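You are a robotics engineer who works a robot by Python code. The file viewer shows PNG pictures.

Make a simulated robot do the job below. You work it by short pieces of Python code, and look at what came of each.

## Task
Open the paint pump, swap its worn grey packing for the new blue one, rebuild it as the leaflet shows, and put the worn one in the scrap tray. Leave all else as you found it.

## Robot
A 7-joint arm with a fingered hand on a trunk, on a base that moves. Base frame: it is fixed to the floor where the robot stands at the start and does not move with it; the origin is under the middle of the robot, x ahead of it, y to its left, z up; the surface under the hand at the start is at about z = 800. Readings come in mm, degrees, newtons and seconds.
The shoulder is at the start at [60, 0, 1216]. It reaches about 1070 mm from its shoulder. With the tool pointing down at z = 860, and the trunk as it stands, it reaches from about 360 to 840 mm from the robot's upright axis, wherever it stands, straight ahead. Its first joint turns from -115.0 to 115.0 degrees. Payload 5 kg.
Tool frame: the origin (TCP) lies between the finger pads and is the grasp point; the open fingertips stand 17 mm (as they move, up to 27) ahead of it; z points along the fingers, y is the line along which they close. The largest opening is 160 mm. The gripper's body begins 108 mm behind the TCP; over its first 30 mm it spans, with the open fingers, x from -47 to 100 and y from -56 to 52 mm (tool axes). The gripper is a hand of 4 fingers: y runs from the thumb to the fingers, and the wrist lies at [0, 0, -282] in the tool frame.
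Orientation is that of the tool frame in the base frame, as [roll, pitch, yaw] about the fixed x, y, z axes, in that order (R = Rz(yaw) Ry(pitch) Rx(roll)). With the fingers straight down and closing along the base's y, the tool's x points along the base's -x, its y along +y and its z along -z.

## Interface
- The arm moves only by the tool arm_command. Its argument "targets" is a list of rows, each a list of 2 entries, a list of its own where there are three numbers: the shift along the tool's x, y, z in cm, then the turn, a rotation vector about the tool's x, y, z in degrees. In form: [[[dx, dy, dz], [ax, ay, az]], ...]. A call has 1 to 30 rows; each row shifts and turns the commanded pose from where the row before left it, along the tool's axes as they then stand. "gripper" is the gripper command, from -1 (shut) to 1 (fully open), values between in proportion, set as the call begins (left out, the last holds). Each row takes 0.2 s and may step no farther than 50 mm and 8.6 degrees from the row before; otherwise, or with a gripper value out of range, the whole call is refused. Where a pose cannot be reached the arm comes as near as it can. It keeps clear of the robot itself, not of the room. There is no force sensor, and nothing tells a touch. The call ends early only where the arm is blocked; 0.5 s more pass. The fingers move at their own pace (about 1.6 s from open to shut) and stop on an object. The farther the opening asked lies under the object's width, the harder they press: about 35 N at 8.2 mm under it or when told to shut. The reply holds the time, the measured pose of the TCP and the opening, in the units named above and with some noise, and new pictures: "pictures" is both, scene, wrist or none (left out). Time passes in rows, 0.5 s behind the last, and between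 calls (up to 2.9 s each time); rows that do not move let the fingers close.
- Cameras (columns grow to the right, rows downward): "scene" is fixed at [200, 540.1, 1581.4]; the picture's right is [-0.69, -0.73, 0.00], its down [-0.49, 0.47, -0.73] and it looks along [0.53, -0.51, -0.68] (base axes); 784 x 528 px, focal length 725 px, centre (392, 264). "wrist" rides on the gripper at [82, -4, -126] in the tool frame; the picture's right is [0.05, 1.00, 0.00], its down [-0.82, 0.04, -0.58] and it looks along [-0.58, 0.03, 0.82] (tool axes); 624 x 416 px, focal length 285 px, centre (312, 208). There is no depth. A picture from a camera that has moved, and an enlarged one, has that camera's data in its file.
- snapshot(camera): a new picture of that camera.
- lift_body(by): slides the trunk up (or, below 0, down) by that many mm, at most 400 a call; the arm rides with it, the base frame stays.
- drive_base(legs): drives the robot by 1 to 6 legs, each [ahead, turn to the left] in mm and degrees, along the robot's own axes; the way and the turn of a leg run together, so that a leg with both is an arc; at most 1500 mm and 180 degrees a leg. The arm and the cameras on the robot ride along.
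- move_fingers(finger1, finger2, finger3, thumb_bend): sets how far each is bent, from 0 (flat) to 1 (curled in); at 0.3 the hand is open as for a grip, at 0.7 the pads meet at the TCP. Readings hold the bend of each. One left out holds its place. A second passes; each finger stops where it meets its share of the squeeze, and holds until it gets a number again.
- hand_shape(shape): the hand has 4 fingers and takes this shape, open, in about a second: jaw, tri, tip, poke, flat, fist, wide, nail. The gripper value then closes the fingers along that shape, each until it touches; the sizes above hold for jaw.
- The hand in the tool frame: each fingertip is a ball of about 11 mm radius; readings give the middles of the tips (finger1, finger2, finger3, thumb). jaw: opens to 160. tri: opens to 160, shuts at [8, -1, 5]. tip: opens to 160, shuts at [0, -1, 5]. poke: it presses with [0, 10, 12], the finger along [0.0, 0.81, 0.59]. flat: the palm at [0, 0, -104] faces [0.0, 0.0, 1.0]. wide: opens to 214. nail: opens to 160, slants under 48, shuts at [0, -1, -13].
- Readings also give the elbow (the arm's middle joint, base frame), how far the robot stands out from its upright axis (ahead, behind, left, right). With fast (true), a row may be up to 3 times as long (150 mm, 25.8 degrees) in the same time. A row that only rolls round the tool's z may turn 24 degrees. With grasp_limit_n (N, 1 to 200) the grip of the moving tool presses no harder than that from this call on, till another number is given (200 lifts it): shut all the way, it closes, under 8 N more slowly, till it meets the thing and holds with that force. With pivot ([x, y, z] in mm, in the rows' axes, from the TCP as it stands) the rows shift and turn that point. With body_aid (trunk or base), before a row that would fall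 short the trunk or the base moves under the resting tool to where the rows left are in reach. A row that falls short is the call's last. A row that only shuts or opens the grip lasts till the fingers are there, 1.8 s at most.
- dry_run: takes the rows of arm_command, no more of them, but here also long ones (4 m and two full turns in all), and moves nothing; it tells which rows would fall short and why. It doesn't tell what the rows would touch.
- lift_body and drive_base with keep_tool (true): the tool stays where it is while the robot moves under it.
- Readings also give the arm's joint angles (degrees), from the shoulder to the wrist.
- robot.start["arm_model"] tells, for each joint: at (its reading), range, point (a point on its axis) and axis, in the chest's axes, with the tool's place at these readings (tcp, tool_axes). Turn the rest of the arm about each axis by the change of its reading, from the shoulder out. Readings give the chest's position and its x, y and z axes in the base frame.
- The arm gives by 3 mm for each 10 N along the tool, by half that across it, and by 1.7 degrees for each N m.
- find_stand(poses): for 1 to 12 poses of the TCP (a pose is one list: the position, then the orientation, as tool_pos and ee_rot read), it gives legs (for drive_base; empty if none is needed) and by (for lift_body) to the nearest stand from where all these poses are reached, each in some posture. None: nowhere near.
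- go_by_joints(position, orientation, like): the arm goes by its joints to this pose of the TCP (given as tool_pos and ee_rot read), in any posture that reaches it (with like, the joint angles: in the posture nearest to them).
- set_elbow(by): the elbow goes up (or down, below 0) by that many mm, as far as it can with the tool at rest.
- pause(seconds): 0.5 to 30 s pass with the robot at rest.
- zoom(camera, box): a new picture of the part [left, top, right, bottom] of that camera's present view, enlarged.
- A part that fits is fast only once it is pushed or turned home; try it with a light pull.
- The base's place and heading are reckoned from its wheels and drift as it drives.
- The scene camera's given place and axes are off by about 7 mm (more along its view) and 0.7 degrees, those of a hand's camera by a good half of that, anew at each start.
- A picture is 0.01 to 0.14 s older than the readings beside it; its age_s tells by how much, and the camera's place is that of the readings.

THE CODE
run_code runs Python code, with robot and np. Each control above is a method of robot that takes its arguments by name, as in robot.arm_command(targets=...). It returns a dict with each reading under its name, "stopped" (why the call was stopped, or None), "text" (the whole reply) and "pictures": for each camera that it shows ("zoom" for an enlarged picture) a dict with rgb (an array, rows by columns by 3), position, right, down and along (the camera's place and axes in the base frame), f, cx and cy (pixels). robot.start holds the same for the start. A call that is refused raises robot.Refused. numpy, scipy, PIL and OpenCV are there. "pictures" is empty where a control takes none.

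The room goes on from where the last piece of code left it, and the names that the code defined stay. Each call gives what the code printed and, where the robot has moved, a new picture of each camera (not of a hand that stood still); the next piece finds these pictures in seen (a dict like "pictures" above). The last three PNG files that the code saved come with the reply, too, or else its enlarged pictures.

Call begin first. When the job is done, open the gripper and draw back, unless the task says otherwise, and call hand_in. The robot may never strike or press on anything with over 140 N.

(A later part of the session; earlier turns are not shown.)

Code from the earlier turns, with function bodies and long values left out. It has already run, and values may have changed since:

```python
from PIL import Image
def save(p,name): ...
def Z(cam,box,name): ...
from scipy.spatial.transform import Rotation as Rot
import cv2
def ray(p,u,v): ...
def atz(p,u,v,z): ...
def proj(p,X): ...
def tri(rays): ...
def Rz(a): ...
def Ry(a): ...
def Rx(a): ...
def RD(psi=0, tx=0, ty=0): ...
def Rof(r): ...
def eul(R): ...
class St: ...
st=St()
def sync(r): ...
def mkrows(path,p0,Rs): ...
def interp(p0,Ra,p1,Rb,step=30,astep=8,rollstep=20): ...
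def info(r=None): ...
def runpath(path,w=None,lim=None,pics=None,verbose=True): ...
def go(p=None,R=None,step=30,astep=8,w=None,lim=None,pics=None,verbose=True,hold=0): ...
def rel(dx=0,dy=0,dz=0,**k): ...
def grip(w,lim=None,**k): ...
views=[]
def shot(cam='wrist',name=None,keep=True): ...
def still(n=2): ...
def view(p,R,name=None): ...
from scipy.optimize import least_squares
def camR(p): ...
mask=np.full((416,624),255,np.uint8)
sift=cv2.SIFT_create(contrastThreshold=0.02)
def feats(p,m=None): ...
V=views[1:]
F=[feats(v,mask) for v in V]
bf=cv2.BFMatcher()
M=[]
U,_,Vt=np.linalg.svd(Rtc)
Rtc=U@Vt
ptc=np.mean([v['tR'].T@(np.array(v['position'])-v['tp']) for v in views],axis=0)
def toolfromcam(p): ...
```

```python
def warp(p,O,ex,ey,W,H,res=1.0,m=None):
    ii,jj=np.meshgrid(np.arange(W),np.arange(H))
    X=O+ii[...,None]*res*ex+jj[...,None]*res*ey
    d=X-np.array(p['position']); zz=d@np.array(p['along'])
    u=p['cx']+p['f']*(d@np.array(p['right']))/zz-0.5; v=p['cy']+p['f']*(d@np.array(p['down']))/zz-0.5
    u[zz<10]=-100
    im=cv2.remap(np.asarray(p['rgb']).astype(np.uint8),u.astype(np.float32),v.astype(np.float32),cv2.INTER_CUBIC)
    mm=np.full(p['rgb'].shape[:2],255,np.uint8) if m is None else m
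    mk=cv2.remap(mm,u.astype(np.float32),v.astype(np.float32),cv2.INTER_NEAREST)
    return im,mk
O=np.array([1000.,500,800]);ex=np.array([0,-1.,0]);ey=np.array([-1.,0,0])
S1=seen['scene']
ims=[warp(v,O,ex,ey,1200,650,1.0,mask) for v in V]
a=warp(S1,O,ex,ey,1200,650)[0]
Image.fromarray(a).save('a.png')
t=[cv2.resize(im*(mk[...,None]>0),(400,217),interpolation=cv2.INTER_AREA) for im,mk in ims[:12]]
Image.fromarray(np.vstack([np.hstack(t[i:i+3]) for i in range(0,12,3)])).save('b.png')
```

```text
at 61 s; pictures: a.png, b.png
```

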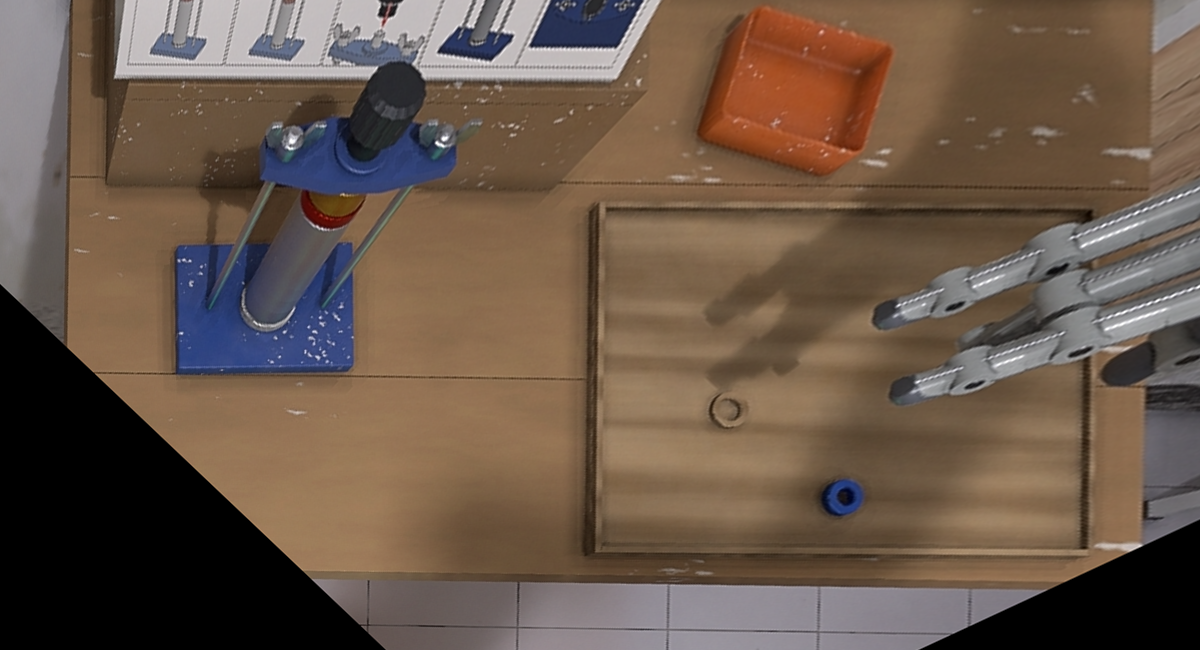

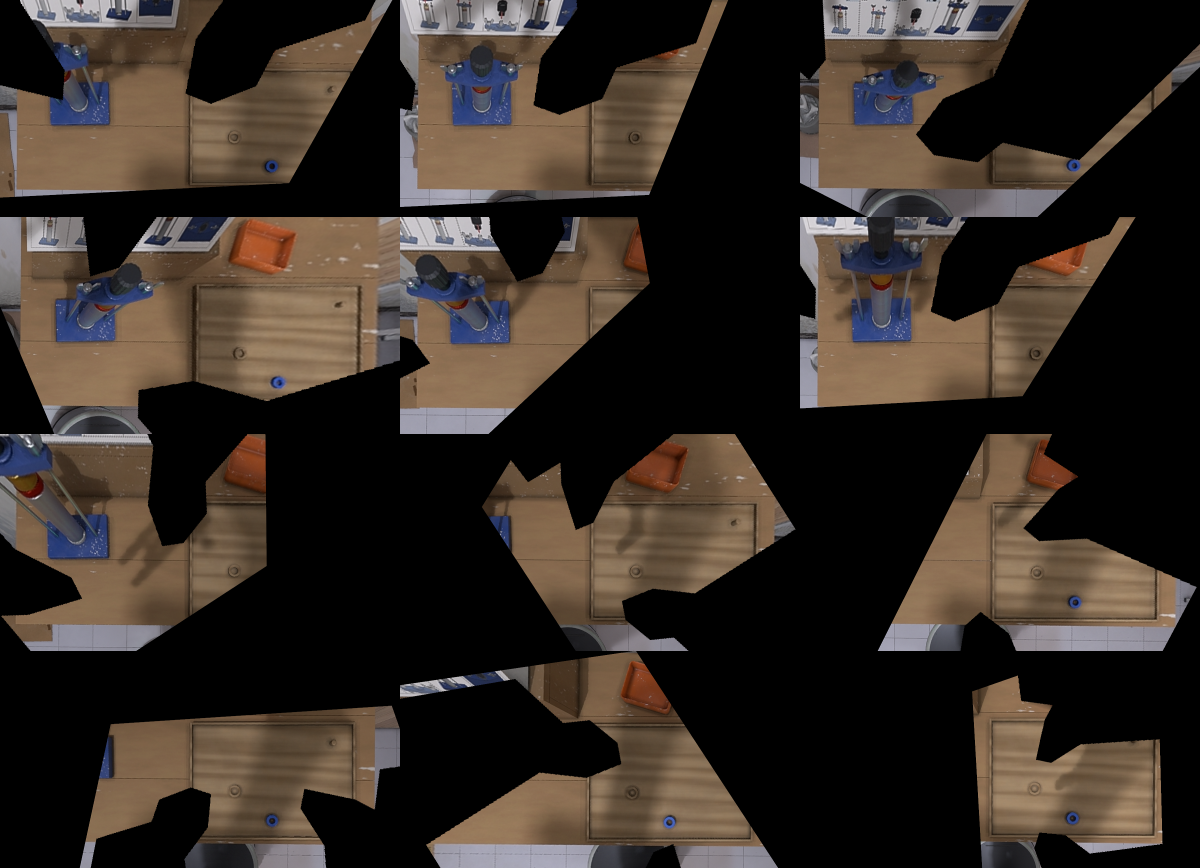

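```python
from scipy.sparse import lil_matrix
# tracks from SIFT matches
par={}
def find(a):
    par.setdefault(a,a)
    while par[a]!=a: par[a]=par[par[a]]; a=par[a]
    return a
for i,j,a,b in M: par[find((i,a))]=find((j,b))
tr={}
for k in list(par): tr.setdefault(find(k),[]).append(k)
tracks=[]
for t in tr.values():
    if len(set(i for i,_ in t))==len(t) and len(t)>=3:
        tracks.append([(i,F[i][0][a]+0.25) for i,a in t])   # cv2 SIFT has +0.25 bias; pixel centre +0.5
print(len(tracks))
def gray(im): return cv2.cvtColor(im,cv2.COLOR_RGB2GRAY).astype(np.float32)
def hp(g,s=6): return cv2.GaussianBlur(g,(0,0),1.0)-cv2.GaussianBlur(g,(0,0),s)
def match(ref,p,X,ex=ex,ey=ey,h=22,s=14,mref=mask,mp=mask,X2=None,res=1.0):
    X2=X if X2 is None else X2
    T,mk=warp(ref,X-h*res*(ex+ey),ex,ey,2*h+1,2*h+1,res,mref)
    if mk.min()==0: return None
    I,mk=warp(p,X2-(h+s)*res*(ex+ey),ex,ey,2*(h+s)+1,2*(h+s)+1,res,mp)
    c=cv2.matchTemplate(hp(gray(I)),hp(gray(T)),cv2.TM_CCOEFF_NORMED)
    j,i=np.unravel_index(c.argmax(),c.shape)
    if i in(0,2*s) or j in(0,2*s) or mk[j:j+2*h+1,i:i+2*h+1].min()==0: return None
    sub=lambda a,b,d:0.5*(a-d)/(a-2*b+d)
    di=i-s+sub(c[j,i-1],c[j,i],c[j,i+1]); dj=j-s+sub(c[j-1,i],c[j,i],c[j+1,i])
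    return proj(p,X2+res*(di*ex+dj*ey)),c[j,i]
LM=[(7,'ring',[587,-200,805]),(11,'blue',[502,-312,808]),(5,'base1',[655,200,815]),(5,'base2',[650,315,815]),(8,'m2',[445,-72,808]),(8,'m1',[790,-72,808]),(9,'m3',[790,-560,808]),(10,'m4',[445,-560,808]),(5,'spot',[588,215,800]),(7,'sp2',[825,-170,800]),(7,'sp3',[840,-345,800]),(9,'sp4',[845,-590,800]),(10,'sp5',[428,-160,800]),(10,'sp6',[452,-590,800]),(7,'seam',[622,-68,801])]
lmt=[]
for ri,n,X in LM:
    X=np.array(X,float); t=[]
    for j,v in enumerate(V):
        m=match(V[ri],v,X)
        if m is not None and m[1]>0.7: t.append((j,m[0]))
    print(n,[j for j,_ in t])
    if len(t)>=3: lmt.append(t)
def corr(p,x):
    # x: 6 correction in camera frame
    q=dict(p); R=camR(p); q['position']=np.array(p['position'])+R@x[:3]
    R=R@Rot.from_rotvec(x[3:],degrees=True).as_matrix(); q['right'],q['down'],q['along']=R.T; return q
def BA(cams,tracks,wts,iswrist,x0=None):
    n=len(cams); X0=np.array([tri([ray(cams[i],*u) for i,u in t])[0] for t in tracks])
    ci=np.array([i for t in tracks for i,_ in t]); pi=np.array([k for k,t in enumerate(tracks) for _ in t]); uv=np.array([u for t in tracks for _,u in t]); ww=np.array(wts)[pi]
    sig=np.array([[.7,.7,.7,.08,.08,.08] if w else [10,10,10,1,1,1] for w in iswrist])
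    def cs(x): return [corr(cams[i],x[6+6*i:12+6*i]+(x[:6] if iswrist[i] else 0)) for i in range(n)]
    def f(x):
        C=cs(x); P=np.array([c['position'] for c in C]); Rr=np.array([camR(c) for c in C]); ff=np.array([c['f'] for c in C]); cc=np.array([[c['cx'],c['cy']] for c in C])
        X=x[6+6*n:].reshape(-1,3); d=np.einsum('nji,nj->ni',Rr[ci],X[pi]-P[ci])
        e=(cc[ci]+ff[ci,None]*d[:,:2]/d[:,2:]-uv)*ww[:,None]
        e=e/np.sqrt(np.sqrt(1+(e**2).sum(1,keepdims=True)/2))
        return np.concatenate([e.ravel(),x[:6]/[4,4,4,.4,.4,.4],(x[6:6+6*n].reshape(n,6)/sig).ravel()])
    x=np.concatenate([np.zeros(6+6*n),X0.ravel()])
    S=lil_matrix((2*len(ci)+6+6*n,len(x)))
    for k in range(len(ci)):
        S[2*k:2*k+2,:6]=1;S[2*k:2*k+2,6+6*ci[k]:12+6*ci[k]]=1;S[2*k:2*k+2,6+6*n+3*pi[k]:9+6*n+3*pi[k]]=1
    for k in range(6+6*n): S[2*len(ci)+k,k]=1
    from scipy.optimize._numdiff import approx_derivative,group_columns
    import scipy.sparse as sp, scipy.sparse.linalg as sl
    S=S.tocsr(); g=group_columns(S)
    for it in range(25):
        J=approx_derivative(f,x,sparsity=(S,g),method='2-point',abs_step=1e-4); e=f(x); H=(J.T@J+1e-6*sp.eye(len(x))).tocsc()
        dx=sl.spsolve(H,-J.T@e); a=1
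        while (f(x+a*dx)**2).sum()>(e**2).sum() and a>1e-3: a/=2
        x=x+a*dx
    cov=np.linalg.inv(H.toarray())
    e=f(x)[:2*len(ci)].reshape(-1,2)/ww[:,None]
    print('median px',np.median(np.linalg.norm(e,axis=1)),'mount',x[:6],'+-',np.sqrt(np.diag(cov)[:6]))
    return x,cs(x),x[6+6*n:].reshape(-1,3)
x,C,XX=BA(V,lmt+tracks,[3]*len(lmt)+[2]*len(tracks),[1]*len(V))
print(XX[:len(lmt)]); print(x[6:6+6*len(V)].reshape(-1,6))
```

```text
141
ring [0, 1, 3, 5, 6, 7, 8, 11]
blue [0, 3, 8, 9, 11, 12]
base1 [0, 1, 2, 3, 4, 5, 6]
base2 [2, 3, 5]
m2 []
m1 [8]
m3 [9]
m4 []
spot [0, 1, 2, 3, 4, 5, 6]
sp2 [3, 4, 6, 7, 8, 10, 12]
sp3 [7, 12]
sp4 []
sp5 [9, 10]
sp6 []
seam [0, 1, 5, 6, 7, 8]
median px 0.14849006286248706 mount [-1.78 -0.14  0.26  0.29 -0.32  0.05] +- [0.57 1.   1.86 0.07 0.07 0.08]
[[ 581.87 -195.36  813.22]
 [ 499.35 -306.89  815.31]
 [ 650.73  195.45  817.99]
 [ 646.48  309.63  817.63]
 [ 585.08  210.49  801.48]
 [ 818.63 -169.71  801.22]
 [ 615.57  -67.16  810.22]]
[[-0.66  0.18  0.55 -0.03 -0.02 -0.05]
 [ 0.55 -0.24  0.55  0.02 -0.01 -0.06]
 [-0.13 -0.33 -0.82  0.01 -0.04  0.06]
 [ 0.3  -0.05 -0.24  0.05  0.01  0.03]
 [-0.12  0.13 -0.22 -0.04 -0.01 -0.03]
 [-0.44  0.23  0.43  0.   -0.01  0.06]
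 [ 0.31 -0.69  0.17  0.1   0.04  0.01]
 [ 0.29  0.21 -0.1  -0.02  0.04 -0.01]
 [-0.13  0.08 -0.04  0.01 -0.    0.02]
 [ 0.03  0.75  0.14 -0.08  0.01 -0.  ]
 [-0.34 -0.25 -0.07  0.02 -0.04 -0.01]
 [ 0.14 -0.05 -0.15 -0.01 -0.   -0.01]
 [ 0.14  0.03 -0.18 -0.01  0.02 -0.01]]
at 61 s; pictures: none, as the robot has not moved
```

```python
P=XX[len(lmt):]
L=P[(P[:,0]>810)&(P[:,2]>890)&(P[:,1]>-30)&(P[:,1]<400)]
for it in range(4):
    c=L.mean(0); n=np.linalg.svd(L-c)[2][2]; d=(L-c)@n; L=L[abs(d)<max(2,2*d.std())]
print(len(L),c,n,L.min(0),L.max(0))
lex=np.cross(n,[0,0,1.]);lex/=np.linalg.norm(lex);ley=np.cross(n,lex)
lt=[]
ns=len(V)
def mtrack(X,ri,ex_,ey_,s=25,thr=0.7,h=22):
    t=[]
    for j,v in enumerate(C):
        m=match(C[ri],v,X,ex_,ey_,s=5,h=h)
        if m is not None and m[1]>thr: t.append((j,m[0]))
    m=match(C[ri],S1,X,ex_,ey_,s=s,mp=None,h=h)
    if m is not None and m[1]>thr and len(t)>=2: return t+[(ns,m[0])]
for a in np.arange(-200,201,45):
    for b in np.arange(-150,151,45):
        X=c+a*lex+b*ley
        t=mtrack(X,5,lex,ley) or mtrack(X,0,lex,ley)
        if t: lt.append(t)
print(len(lt))
for ri,X in [(7,[581.9,-195.4,813.2]),(11,[499.4,-306.9,815.3]),(5,[650.7,195.5,818]),(5,[646.5,309.6,818]),(5,[585,210.5,801.5]),(7,[818.6,-169.7,801.4]),(7,[835,-345,801.4]),(7,[615.6,-67.2,810]),(7,[783,-72,810]),(7,[783,-545,810]),(11,[445,-72,810]),(11,[445,-545,810]),(10,[425,-160,801.4]),(7,[840,-500,801.4]),(3,[900,-250,805])]:
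    t=mtrack(np.array(X,float),ri,ex,ey,s=45,thr=0.6)
    print(X,None if not t else ([j for j,_ in t],t[-1][1],proj(S1,X)))
    if t: lt.append(t)
x,C2,XX2=BA(V+[S1],lt+lmt+tracks,[3]*(len(lt)+len(lmt))+[2]*len(tracks),[1]*len(V)+[0])
xw=x[:6].copy(); xs=x[6+6*ns:12+6*ns].copy(); print(xs)
print([ (proj(C2[-1],X)-t[-1][1]).round(1).tolist() for X,t in zip(XX2,lt)])
```

```text
100 [855.6  205.57 997.52] [ 0.87 -0.01 -0.5 ] [813.36  72.87 926.67] [ 915.4   389.25 1102.92]
39
[581.9, -195.4, 813.2] ([0, 1, 3, 5, 6, 7, 8, 9, 10, 11, 12, 13], array([576.39, 279.73]), array([571.15, 285.16]))
[499.4, -306.9, 815.3] ([0, 3, 8, 9, 10, 11, 12, 13], array([666.  , 271.17]), array([659.54, 276.44]))
[650.7, 195.5, 818] ([0, 1, 2, 3, 4, 5, 6, 13], array([349.35, 396.53]), array([345.23, 401.86]))
[646.5, 309.6, 818] ([0, 1, 2, 3, 4, 5, 13], array([279.24, 452.06]), array([275.61, 457.35]))
[585, 210.5, 801.5] ([0, 1, 2, 3, 4, 5, 6, 13], array([375.56, 442.85]), array([371.24, 448.1 ]))
[818.6, -169.7, 801.4] ([3, 4, 6, 7, 8, 10, 12, 13], array([449.89, 219.79]), array([445.2 , 225.91]))
[835, -345, 801.4] ([5, 7, 12, 13], array([510.57, 172.67]), array([505.19, 179.08]))
[615.6, -67.2, 810] ([0, 1, 5, 6, 7, 8, 9, 11, 13], array([506.06, 311.93]), array([498.62, 317.54]))
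[783, -72, 810] None
[783, -545, 810] None
[445, -72, 810] None
[445, -545, 810] None
[425, -160, 801.4] ([8, 9, 10, 13], array([679.32, 358.8 ]), array([647.33, 361.25]))
[840, -500, 801.4] ([0, 3, 7, 13], array([560.79, 138.61]), array([555.28, 145.09]))
[900, -250, 805] None
median px 0.10982119095149162 mount [-1.74 -0.18  0.38  0.29 -0.31  0.02] +- [0.49 0.9  1.7  0.06 0.06 0.07]
[-1.87  0.54  6.39 -0.44 -0.26 -0.08]
[[-0.0, -0.0], [0.0, 0.1], [-0.1, -0.1], [0.0, 0.1], [-0.0, -0.1], [-0.0, -0.1], [-0.0, -0.0], [-0.0, 0.0], [-0.0, 0.0], [-0.0, -0.0], [-0.0, 0.0], [0.0, 0.1], [-0.0, 0.0], [0.0, 0.0], [-0.1, -0.1], [0.0, 0.0], [0.0, -0.0], [0.0, -0.0], [0.0, -0.0], [-0.0, -0.0], [-0.0, 0.0], [0.0, -0.0], [0.0, 0.0], [0.1, 0.0], [-0.0, -0.0], [0.0, -0.1], [-0.0, -0.0], [-0.0, 0.1], [0.0, 0.0], [-0.0, -0.1], [0.0, 0.0], [0.0, 0.1], [0.0, -0.1], [-0.0, -0.0], [0.1, 0.0], [0.0, -0.1], [-0.0, -0.0], [0.1, -0.0], [-0.2, 0.0], [0.1, 0.0], [-0.1, -0.1], [0.2, 0.0], [0.1, 0.0], [0.1, 0.1], [-0.0, 0.1], [0.2, 0.0], [-1.9, -0.8], [-25.3, -2.8], [0.2, 0.1]]
at 61 s; pictures: none, as the robot has not moved
```

```python
def cal(p,cam):
    q=corr(p,xw if cam=='wrist' else xs); q['cam']=cam; return q
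ptc0=np.array([81.9,-4.1,-125.7])
def Z(cam,box,name=None):
    r=robot.zoom(camera=cam,box=[int(round(b)) for b in box]); p=cal(dict(r['pictures']['zoom']),cam)
    if name: save(p,name)
    return p
def shot(cam='wrist',name=None):
    r=robot.snapshot(camera=cam); p=cal(dict(r['pictures'][cam]),cam)
    if name: save(p,name)
    return p
SC=cal(S1,'scene')
def wristcam(p=None,R=None):
    p=st.p if p is None else p; R=st.R if R is None else R
    Rc=R@Rtc
    return cal(dict(position=p+R@ptc0,right=Rc[:,0],down=Rc[:,1],along=Rc[:,2],f=285.1,cx=312.,cy=208.),'wrist')
def ZA(cam,X,k=5,name=None):
    c=SC if cam=='scene' else wristcam(); W,H=(784,528) if cam=='scene' else (624,416)
    u,v=proj(c,X); w=W/k/2;h=H/k/2
    u=np.clip(u,w,W-w);v=np.clip(v,h,H-h)
    return Z(cam,[u-w,v-h,u+w,v+h],name)
go([520,-50,1150],RD(0,0,0),verbose=False)
go([560,255,1150],RD(0,0,0),hold=2)
wa=ZA('wrist',[678,255,1030],3,'a.png')
sa=Z('scene',[215,250,355,360],'b.png')
sb=Z('scene',[210,345,390,490],'c.png')
```

```text
t66 pos [561.8, 257.8, 1151.7] err [1.8 2.8 1.7] rerr [-0.2  0.4  0. ] w 98.0 tips [0.0, 59.7, 7.6] [0.0, -62.4, 3.6]
at 66 s; pictures: scene, wrist, a.png, b.png, c.png
```

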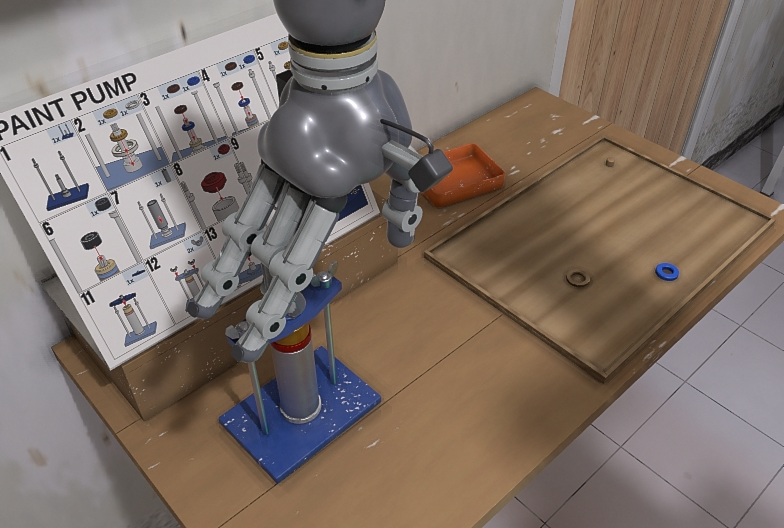

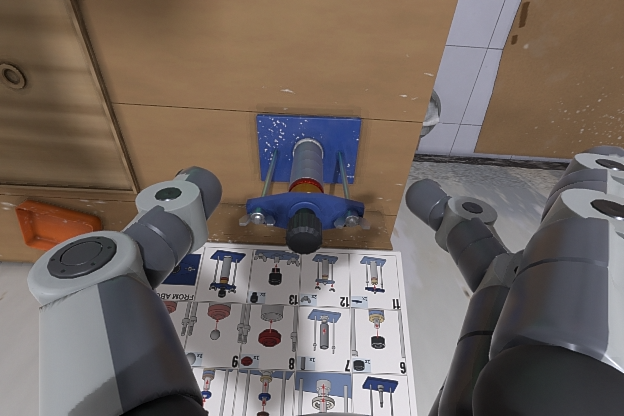

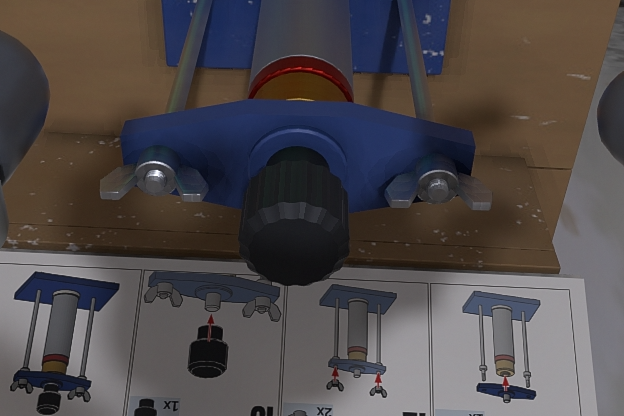

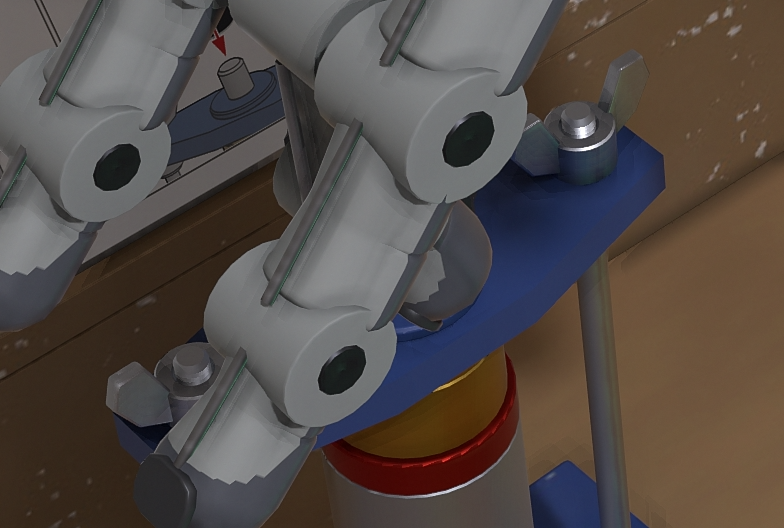

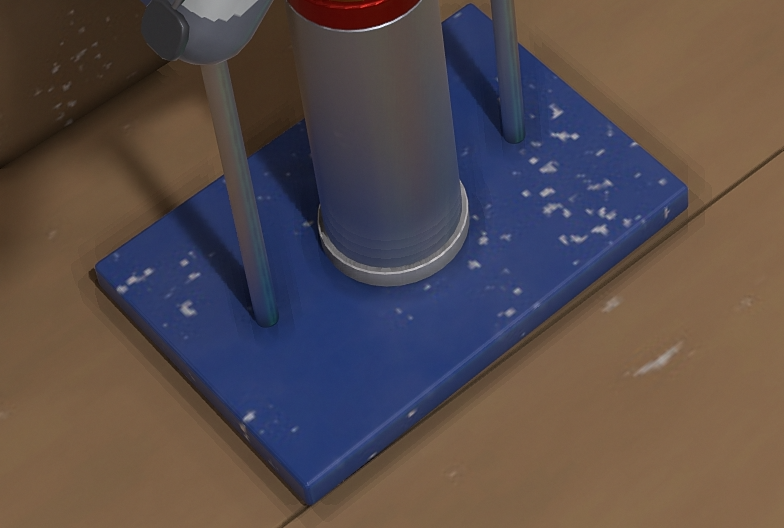

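```python
print('rodL',tri([ray(sa,192,359),ray(wa,437,188)]))
print('rodR',tri([ray(sa,577,115),ray(wa,154,182)]))
print('footL',atz(sb,266,320,817.8),'footR',atz(sb,513,136,817.8))
for u,v in [(96,268),(307,487),(688,187),(472,4)]: print(atz(sb,u,v,817.8))
go([600,100,1150],RD(60,0,0),hold=2)
wb=ZA('wrist',[678,255,1030],3,'a.png')
sa=Z('scene',[215,250,355,360],'b.png')
```

```text
rodL (array([ 678.3 ,  305.19, 1014.23]), [np.float64(1.5480117239120685), np.float64(1.548011723911777)])
rodR (array([ 680.17,  196.49, 1014.8 ]), [np.float64(1.0977979071065256), np.float64(1.0977979071064738)])
footL [680.37 306.07 817.8 ] footR [682.58 196.15 817.8 ]
[737.29 336.08 817.8 ]
[620.49 333.5  817.8 ]
[623.22 165.72 817.8 ]
[740.44 167.83 817.8 ]
t68 pos [601.7, 98.0, 1149.9] err [ 1.7 -2.  -0.1] rerr [-0.14 -0.04  0.3 ] w 98.0 tips [0.0, 59.7, 7.6] [0.0, -62.4, 3.6]
at 68 s; pictures: scene, wrist, a.png, b.png
```

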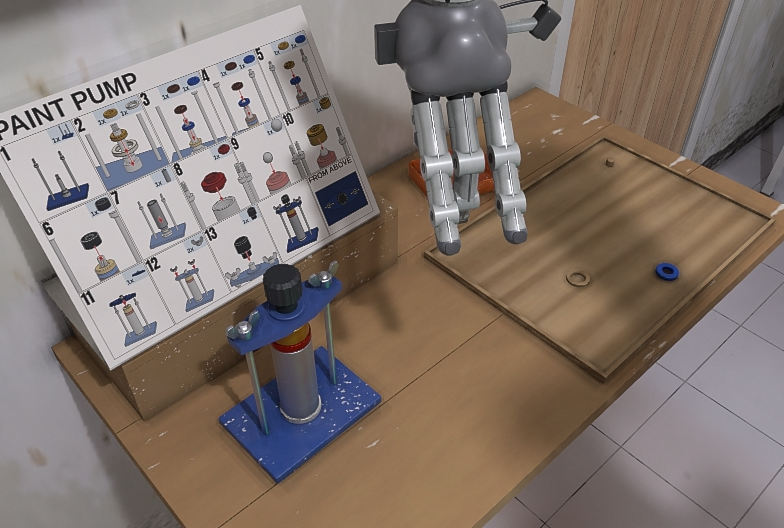

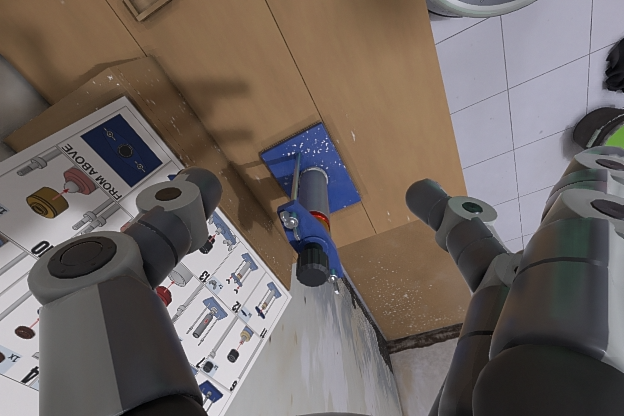

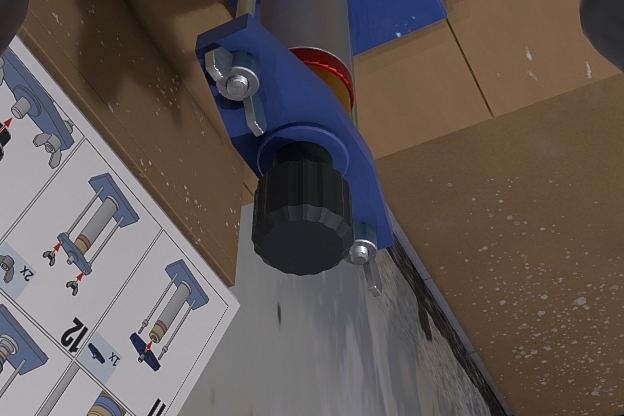

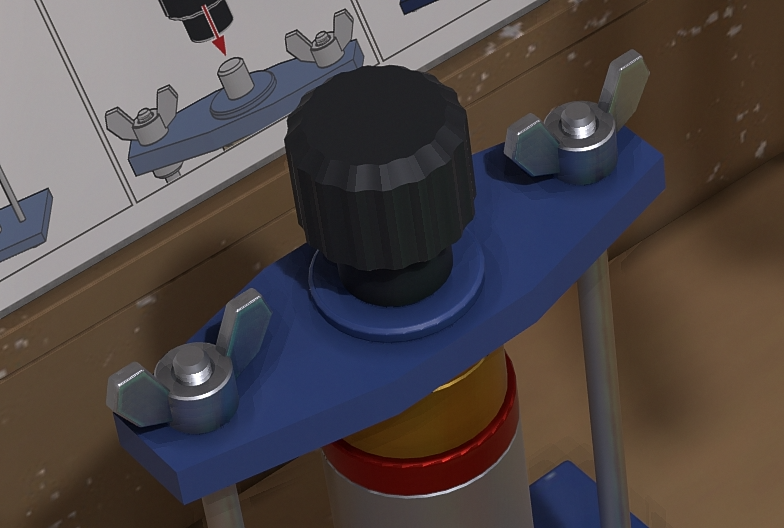

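```python
def onaxis(p,u,v,xy):
    o,d=ray(p,u,v); t=((np.array(xy[:2])-o[:2])@d[:2])/(d[:2]@d[:2]); X=o+t*d
    return X
def circ(c,r,n=(0,0,1),N=60):
    n=np.array(n,float);n/=np.linalg.norm(n); a=np.cross(n,[1,0,0.01]);a/=np.linalg.norm(a);b=np.cross(n,a)
    t=np.linspace(0,2*np.pi,N); return np.array(c,float)+r*(np.outer(np.cos(t),a)+np.outer(np.sin(t),b))
def over(p,curves,name=None,scale=1,cols=None):
    im=np.ascontiguousarray(np.asarray(p['rgb']).astype(np.uint8)).copy()
    if scale!=1: im=cv2.resize(im,None,fx=scale,fy=scale,interpolation=cv2.INTER_CUBIC)
    cs=[(0,255,0),(255,255,0),(255,0,255),(0,255,255),(255,128,0)]
    for k,c in enumerate(curves):
        c=np.atleast_2d(c); uv=np.array([proj(p,X) for X in c])*scale-0.5
        col=cs[k%5] if cols is None else cols[k]
        if len(c)==1: cv2.drawMarker(im,tuple(int(round(a)) for a in uv[0]),col,cv2.MARKER_CROSS,11,1)
        else: cv2.polylines(im,[(uv*16).astype(np.int32)],False,col,1,cv2.LINE_AA,4)
    if name: Image.fromarray(im).save(name)
    return im
def fitcirc(obs,x0,fix={}):
    # obs: list of (pic,[(u,v)..]); horizontal circle x,y,z,r
    free=[i for i in range(4) if i not in fix]
    def full(y):
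        x=np.array(x0,float); x[free]=y
        for k,v in fix.items(): x[k]=v
        return x
    def f(y):
        x=full(y); return [np.linalg.norm(atz(p,u,v,x[2])[:2]-x[:2])-x[3] for p,l in obs for u,v in l]
    s=least_squares(f,np.array(x0,float)[free]); return full(s.x),np.abs(s.fun).max()
print('rodL',tri([ray(sa,192,357),ray(wb,359,253)]))
print('rodR',tri([ray(sa,577,115),ray(wb,237,87)]))
RL=np.array([680.37,306.07]);RR=np.array([682.58,196.15]);PC=(RL+RR)/2
print(onaxis(sa,192,357,RL),onaxis(sa,577,115,RR))
print('knobtop',onaxis(sa,378,116,PC), 'nut top',onaxis(sa,194,371,RL),'boss',onaxis(sa,397,280,PC))
print(fitcirc([(sb,[(320,232),(335,258),(390,272),(440,256),(467,215)])],[681,251,824,25],{2:824}))
K=lambda z,r,c=PC:circ([c[0],c[1],z],r)
cur=[K(1052,15),K(1047,18),K(1021,18),K(1001,18),K(1010,8,RL),K(998,8,RL),K(1010,8,RR),K(998,8,RR),K(963,22.5),K(953,22.5)]
over(sa,cur,'a.png',1.5);over(wb,cur,'b.png',1.5);over(wa,cur,'c.png',1.5);
```

```text
rodL (array([ 680.23,  304.19, 1013.11]), [np.float64(1.189499258677305), np.float64(1.1894992586774753)])
rodR (array([ 681.97,  195.57, 1013.55]), [np.float64(0.5323440192957583), np.float64(0.532344019295756)])
[ 679.89  305.08 1015.3 ] [ 682.31  195.77 1013.94]
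knobtop [ 680.67  249.78 1050.59] nut top [ 679.97  305.26 1010.84] boss [681.26 250.76 998.92]
(array([682.83, 249.71, 824.  ,  26.04]), np.float64(0.5773743175913317))
at 68 s; pictures: a.png, b.png, c.png
```

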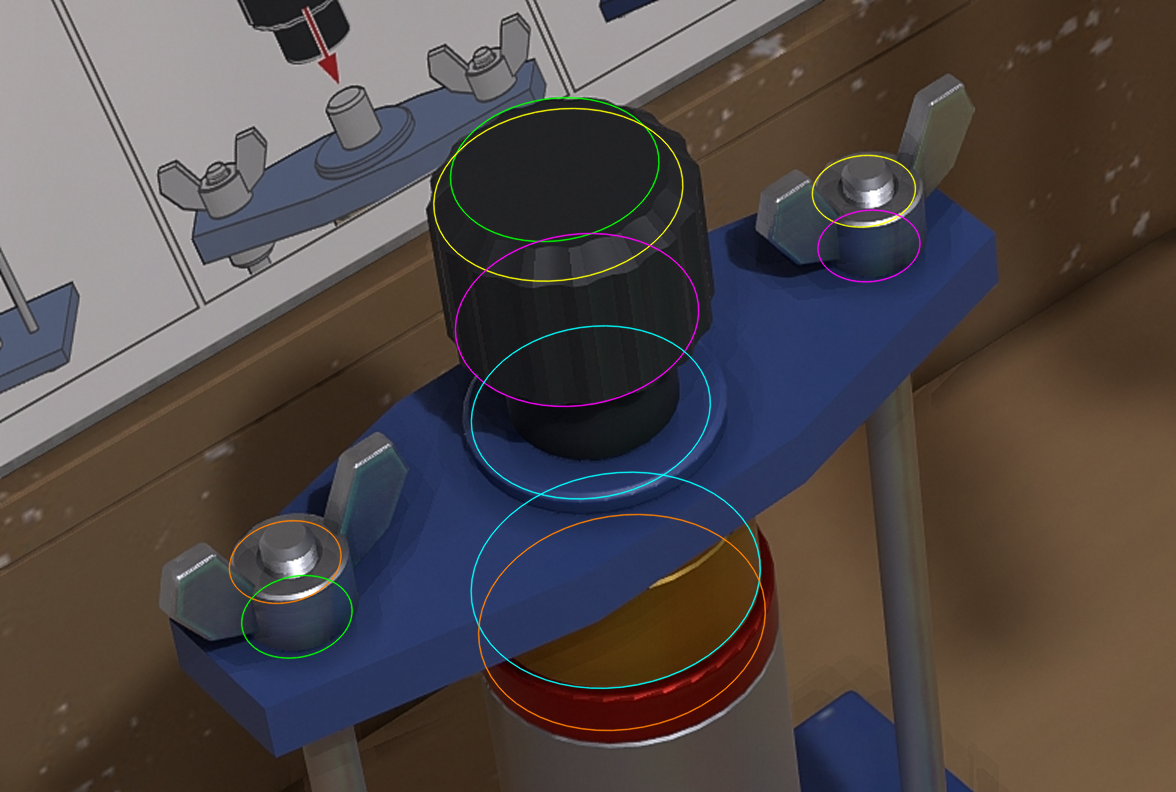

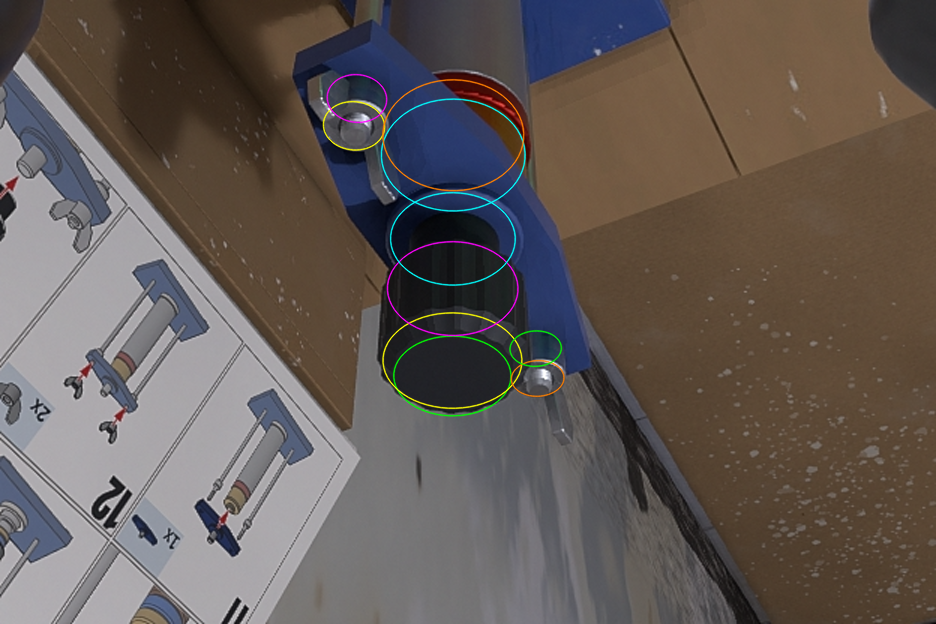

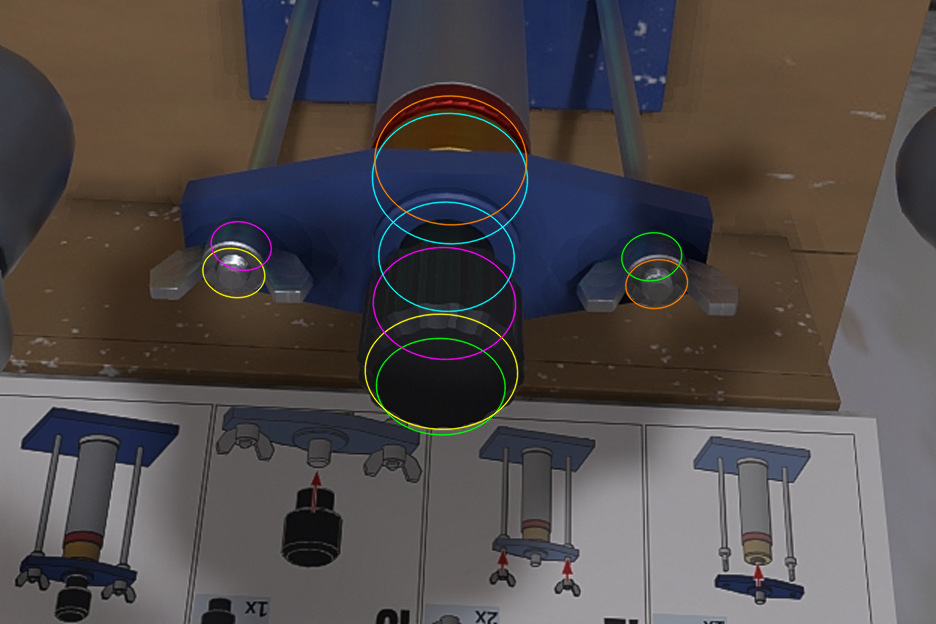

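```python
PC=np.array([681.3,250.3]); RL=np.array([680.2,305.3]); RR=np.array([682.4,195.4])
go([520,230,1180],RD(-43,0,-35),hold=2,w=38)
def handpic(name,k=3): 
    p=ZA('scene',st.p-st.R[:,2]*55,k)
    cur=[[st.p]]+[circ(st.p+st.R@np.array(t),11,p['along']) for t in st.r['fingertips']]
    over(p,cur,name); return p
still(6);info();print(st.r['fingertips'],st.r['bend']);hp_tip=handpic('a.png',2.2)
r=robot.hand_shape(shape='tri');grip(38,hold=8);print(st.r['fingertips'],st.r['bend']);hp_tri=handpic('b.png',2.2)
r=robot.hand_shape(shape='nail');grip(38,hold=8);print(st.r['fingertips'],st.r['bend']);hp_nail=handpic('c.png',2.2)
```

```text
t72 pos [518.9, 230.6, 1181.7] err [-1.1  0.6  1.7] rerr [ 0.06 -0.06  0.06] w 37.1 tips [0.2, 28.4, 6.1] [-0.4, -31.8, 3.8] 
t73 pos [518.9, 230.9, 1181.6] err [-1.1  0.9  1.6] rerr [-0.13 -0.02  0.14] w 37.1 tips [0.2, 28.4, 6.1] [-0.4, -31.8, 3.8] 
[[30.7, 123.3, -12.8], [0.2, 28.4, 6.1], [-30.3, 123.2, -12.5], [-0.4, -31.8, 3.8]] [0.02, 0.61, 0.02, 0.61]
t78 pos [518.9, 230.9, 1181.5] err [-1.1  0.9  1.5] rerr [-0.13 -0.02  0.14] w 38.8 tips [-0.2, 28.6, 5.6] [0.4, -31.2, 3.5] 
[[29.2, 28.9, 6.5], [-0.2, 28.6, 5.6], [-30.8, 121.9, -13.0], [0.4, -31.2, 3.5]] [0.61, 0.61, 0.03, 0.6]
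t84 pos [518.9, 230.9, 1181.6] err [-1.1  0.9  1.6] rerr [-0.13 -0.02  0.14] w 37.9 tips [-0.4, 29.0, -11.9] [-0.4, -32.8, -13.4] 
[[29.9, 124.2, -15.2], [-0.4, 29.0, -11.9], [-29.4, 125.2, -14.7], [-0.4, -32.8, -13.4]] [0.01, 0.65, 0.01, 0.5]
at 84 s; pictures: scene, wrist, a.png, b.png, c.png
```

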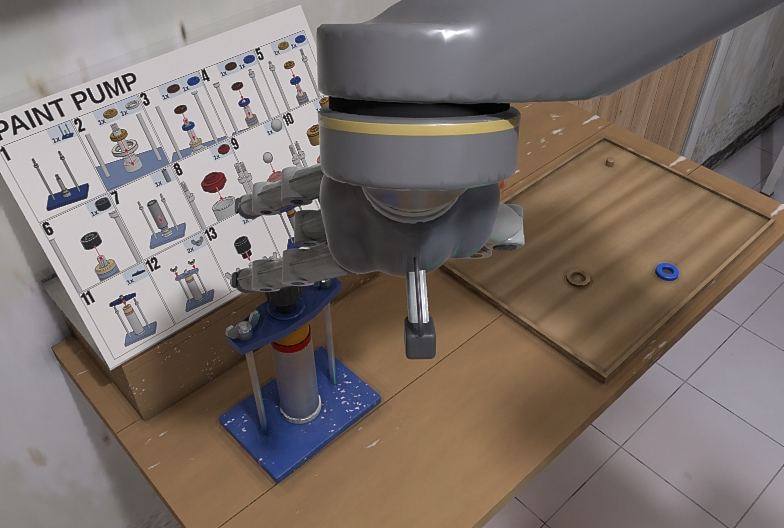

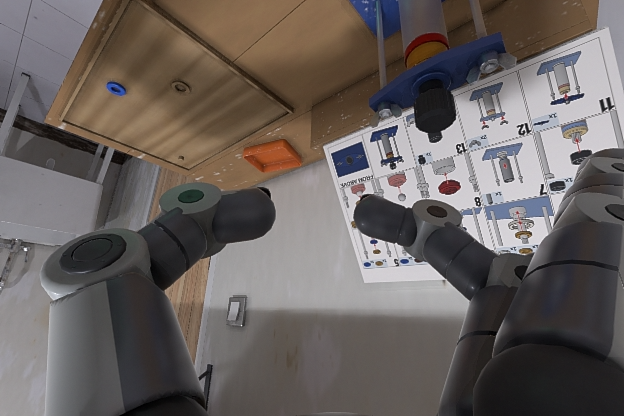

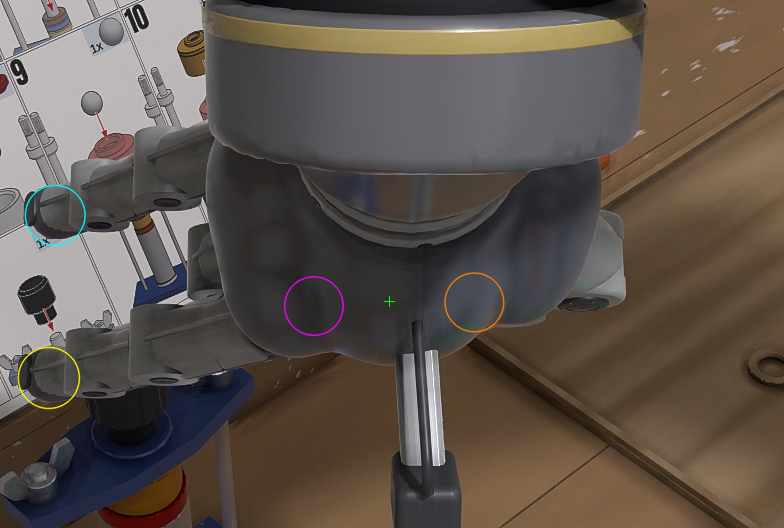

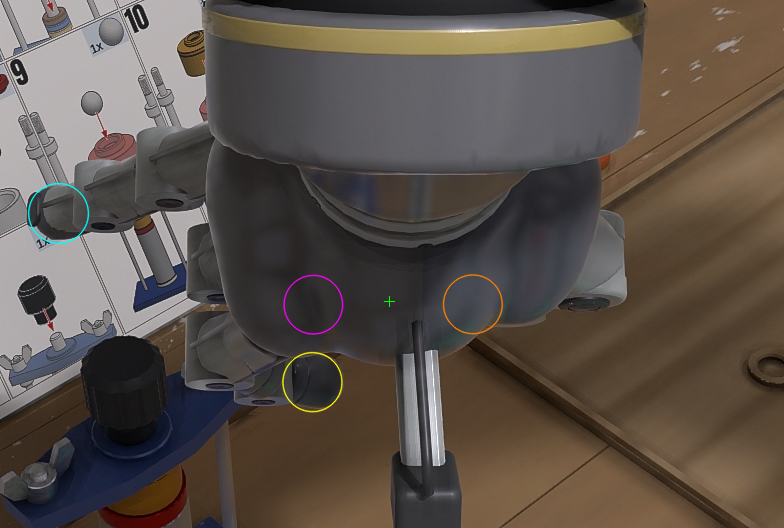

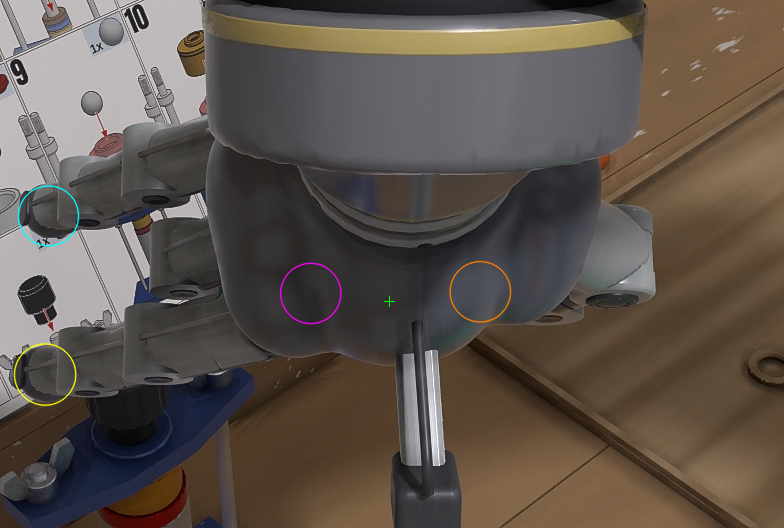

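```python
go([490,250,1200],RD(-43,0,30),hold=2)
def handpic(name,k=3): 
    p=ZA('scene',st.p-st.R[:,2]*55,k)
    cur=[[st.p]]+[circ(st.p+st.R@np.array(t),11,p['along']) for t in st.r['fingertips']]
    for y in range(-80,81,20): cur.append([st.p+st.R@np.array([0,y,z]) for z in (20,-120)])
    for z in range(-120,21,20): cur.append([st.p+st.R@np.array([0,y,z]) for y in (-80,80)])
    over(p,cur,name,cols=[(255,0,0)]*5+[(0,255,0)]*17); return p
hp_nail=handpic('c.png',2.2)
r=robot.hand_shape(shape='tip');grip(38,hold=8);hp_tip=handpic('a.png',2.2)
grip(16,hold=5);print(st.r['fingertips'],st.r['bend']);hp_tip2=handpic('b.png',2.2)
```

```text
t86 pos [491.2, 249.3, 1200.4] err [ 1.2 -0.7  0.4] rerr [-0.01 -0.26  0.2 ] w 37.9 tips [-0.4, 29.0, -11.9] [-0.4, -32.8, -13.4] 
t91 pos [491.6, 249.0, 1200.0] err [ 1.6 -1.   0. ] rerr [-0.08 -0.34  0.1 ] w 38.1 tips [0.7, 30.4, 7.0] [0.5, -32.1, 4.6] 
t93 pos [491.6, 249.0, 1200.0] err [ 1.6 -1.   0. ] rerr [-0.08 -0.34  0.1 ] w 15.1 tips [0.5, 19.6, 6.9] [-0.2, -20.8, 3.8] 
[[29.9, 124.2, -15.2], [0.5, 19.6, 6.9], [-30.0, 124.6, -14.2], [-0.2, -20.8, 3.8]] [0.02, 0.66, 0.02, 0.66]
at 93 s; pictures: scene, wrist, c.png, a.png, b.png
```

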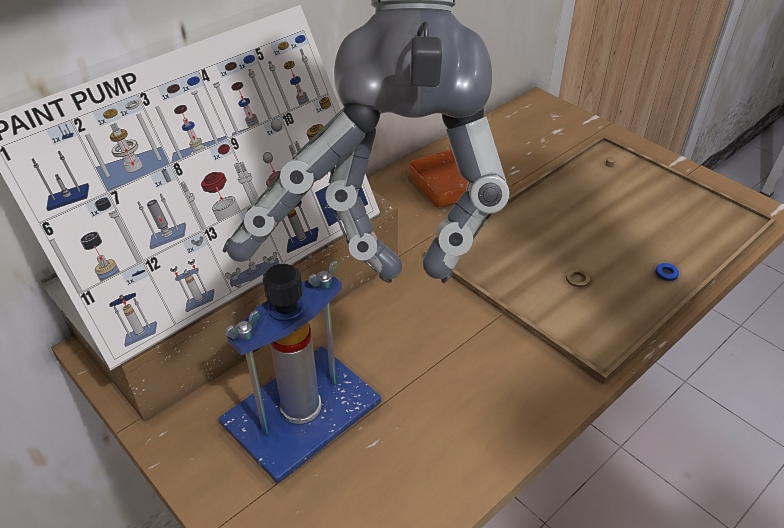

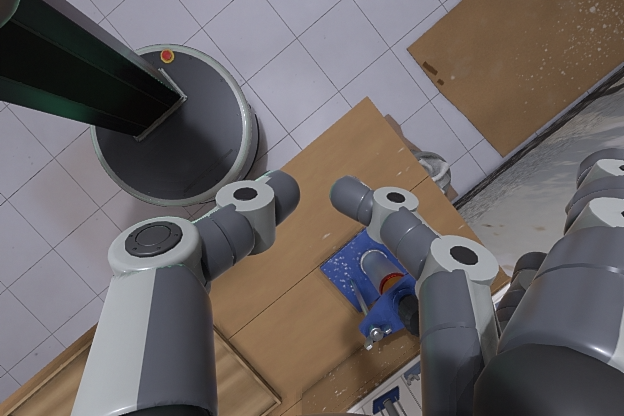

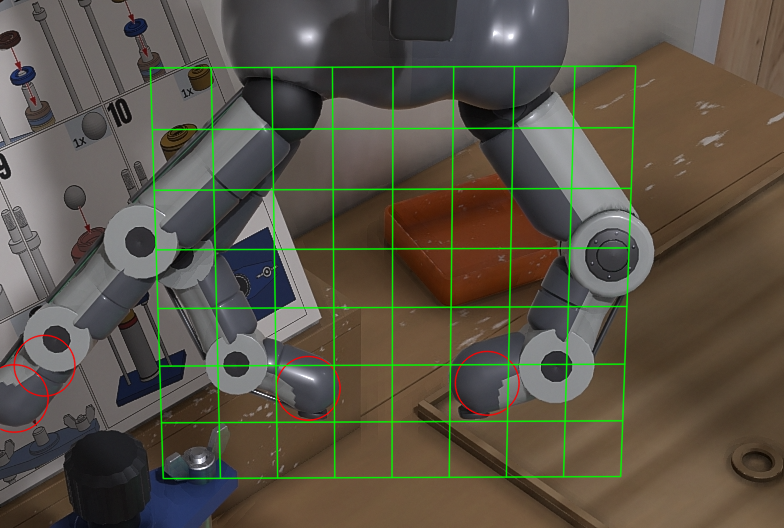

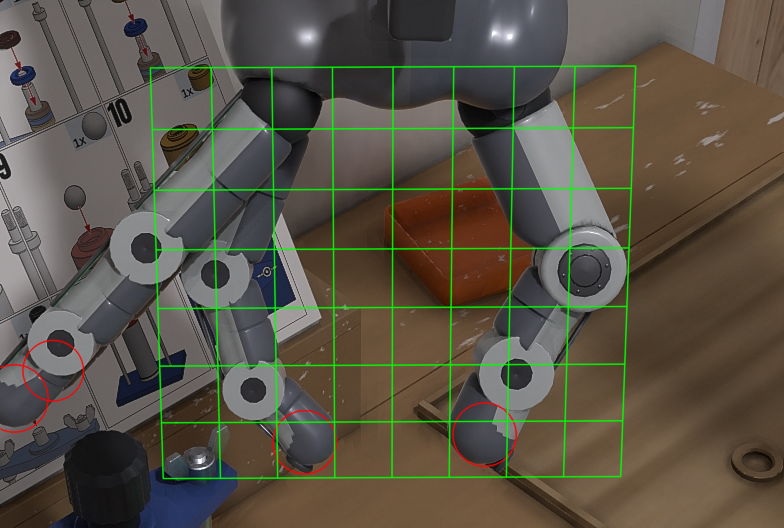

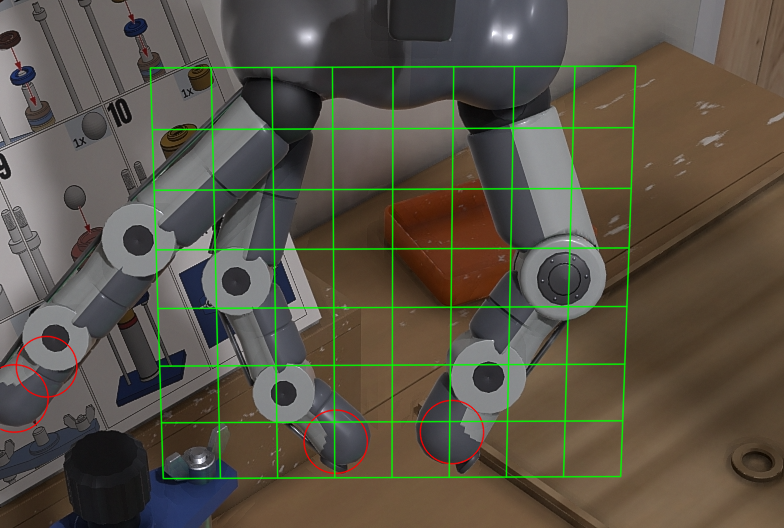

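```python
GO=np.array([0,-1.0,5.2])   # pinch centre in the tool frame (tip shape)
st.bias=np.zeros(3)
def est(r=None):
    # best estimate of real tool pose from reading + wrist camera pose
    r=r or st.r
    p=robot.snapshot(camera='wrist')['pictures']['wrist']
    R=camR(p)@Rtc.T; q=np.array(p['position'])-R@ptc0
    Rm=Rot.from_matrix([R,Rof(r)]).mean().as_matrix()
    return (q+np.array(r['tool_pos']))/2,Rm
def resync(n=4):
    # average errors over a few small moves and put them in the tracked command
    E=[];W=[]
    for i in range(n):
        rel(dz=4*(-1)**i,verbose=False,hold=1); q,Q=est(); E.append(q-st.p); W.append(Rot.from_matrix(Q@st.R.T).as_rotvec())
    e=np.mean(E,0);w=np.mean(W,0); print('resync',e,np.std(E,0),np.degrees(w))
    st.p=st.p+e; st.R=Rot.from_rotvec(w).as_matrix()@st.R
def G(g,R=None,off=None,**k):
    R=st.R if R is None else R; off=GO if off is None else off
    return go(np.array(g,float)-R@off,R,**k)
def gp(): return st.p+st.R@GO
def look(X=None,ks=5,kw=2.5,cur=[],sa='a.png',wa='b.png'):
    X=gp() if X is None else np.array(X,float)
    s=ZA('scene',X,ks); w=ZA('wrist',X,kw)
    over(s,cur,sa); over(w,cur,wa); return s,w
go([600,250,1150],RD(-45),w=70,verbose=False)
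G([*PC,1100],hold=1)
resync(6)
G([*PC,1034],RD(-45),step=15,hold=2)
s,w=look(cur=[[gp()],K(1049,17,PC),K(1018,20,PC)])
```

```text
t96 pos [682.1, 250.5, 1106.5] err [ 0.09 -0.51  1.3 ] rerr [-0.21  0.07  0.1 ] w 69.1 tips [-0.6, 45.7, 7.0] [0.2, -47.7, 4.0] 
resync [-0.3  -0.13 -0.11] [0.6  0.54 0.74] [-0.25  0.1   0.1 ]
t101 pos [682.9, 251.3, 1041.4] err [0.89 0.29 2.2 ] rerr [ 0.   -0.14  0.2 ] w 69.1 tips [-0.6, 45.7, 7.0] [0.2, -47.7, 4.0]
at 101 s; pictures: scene, wrist, a.png, b.png
```

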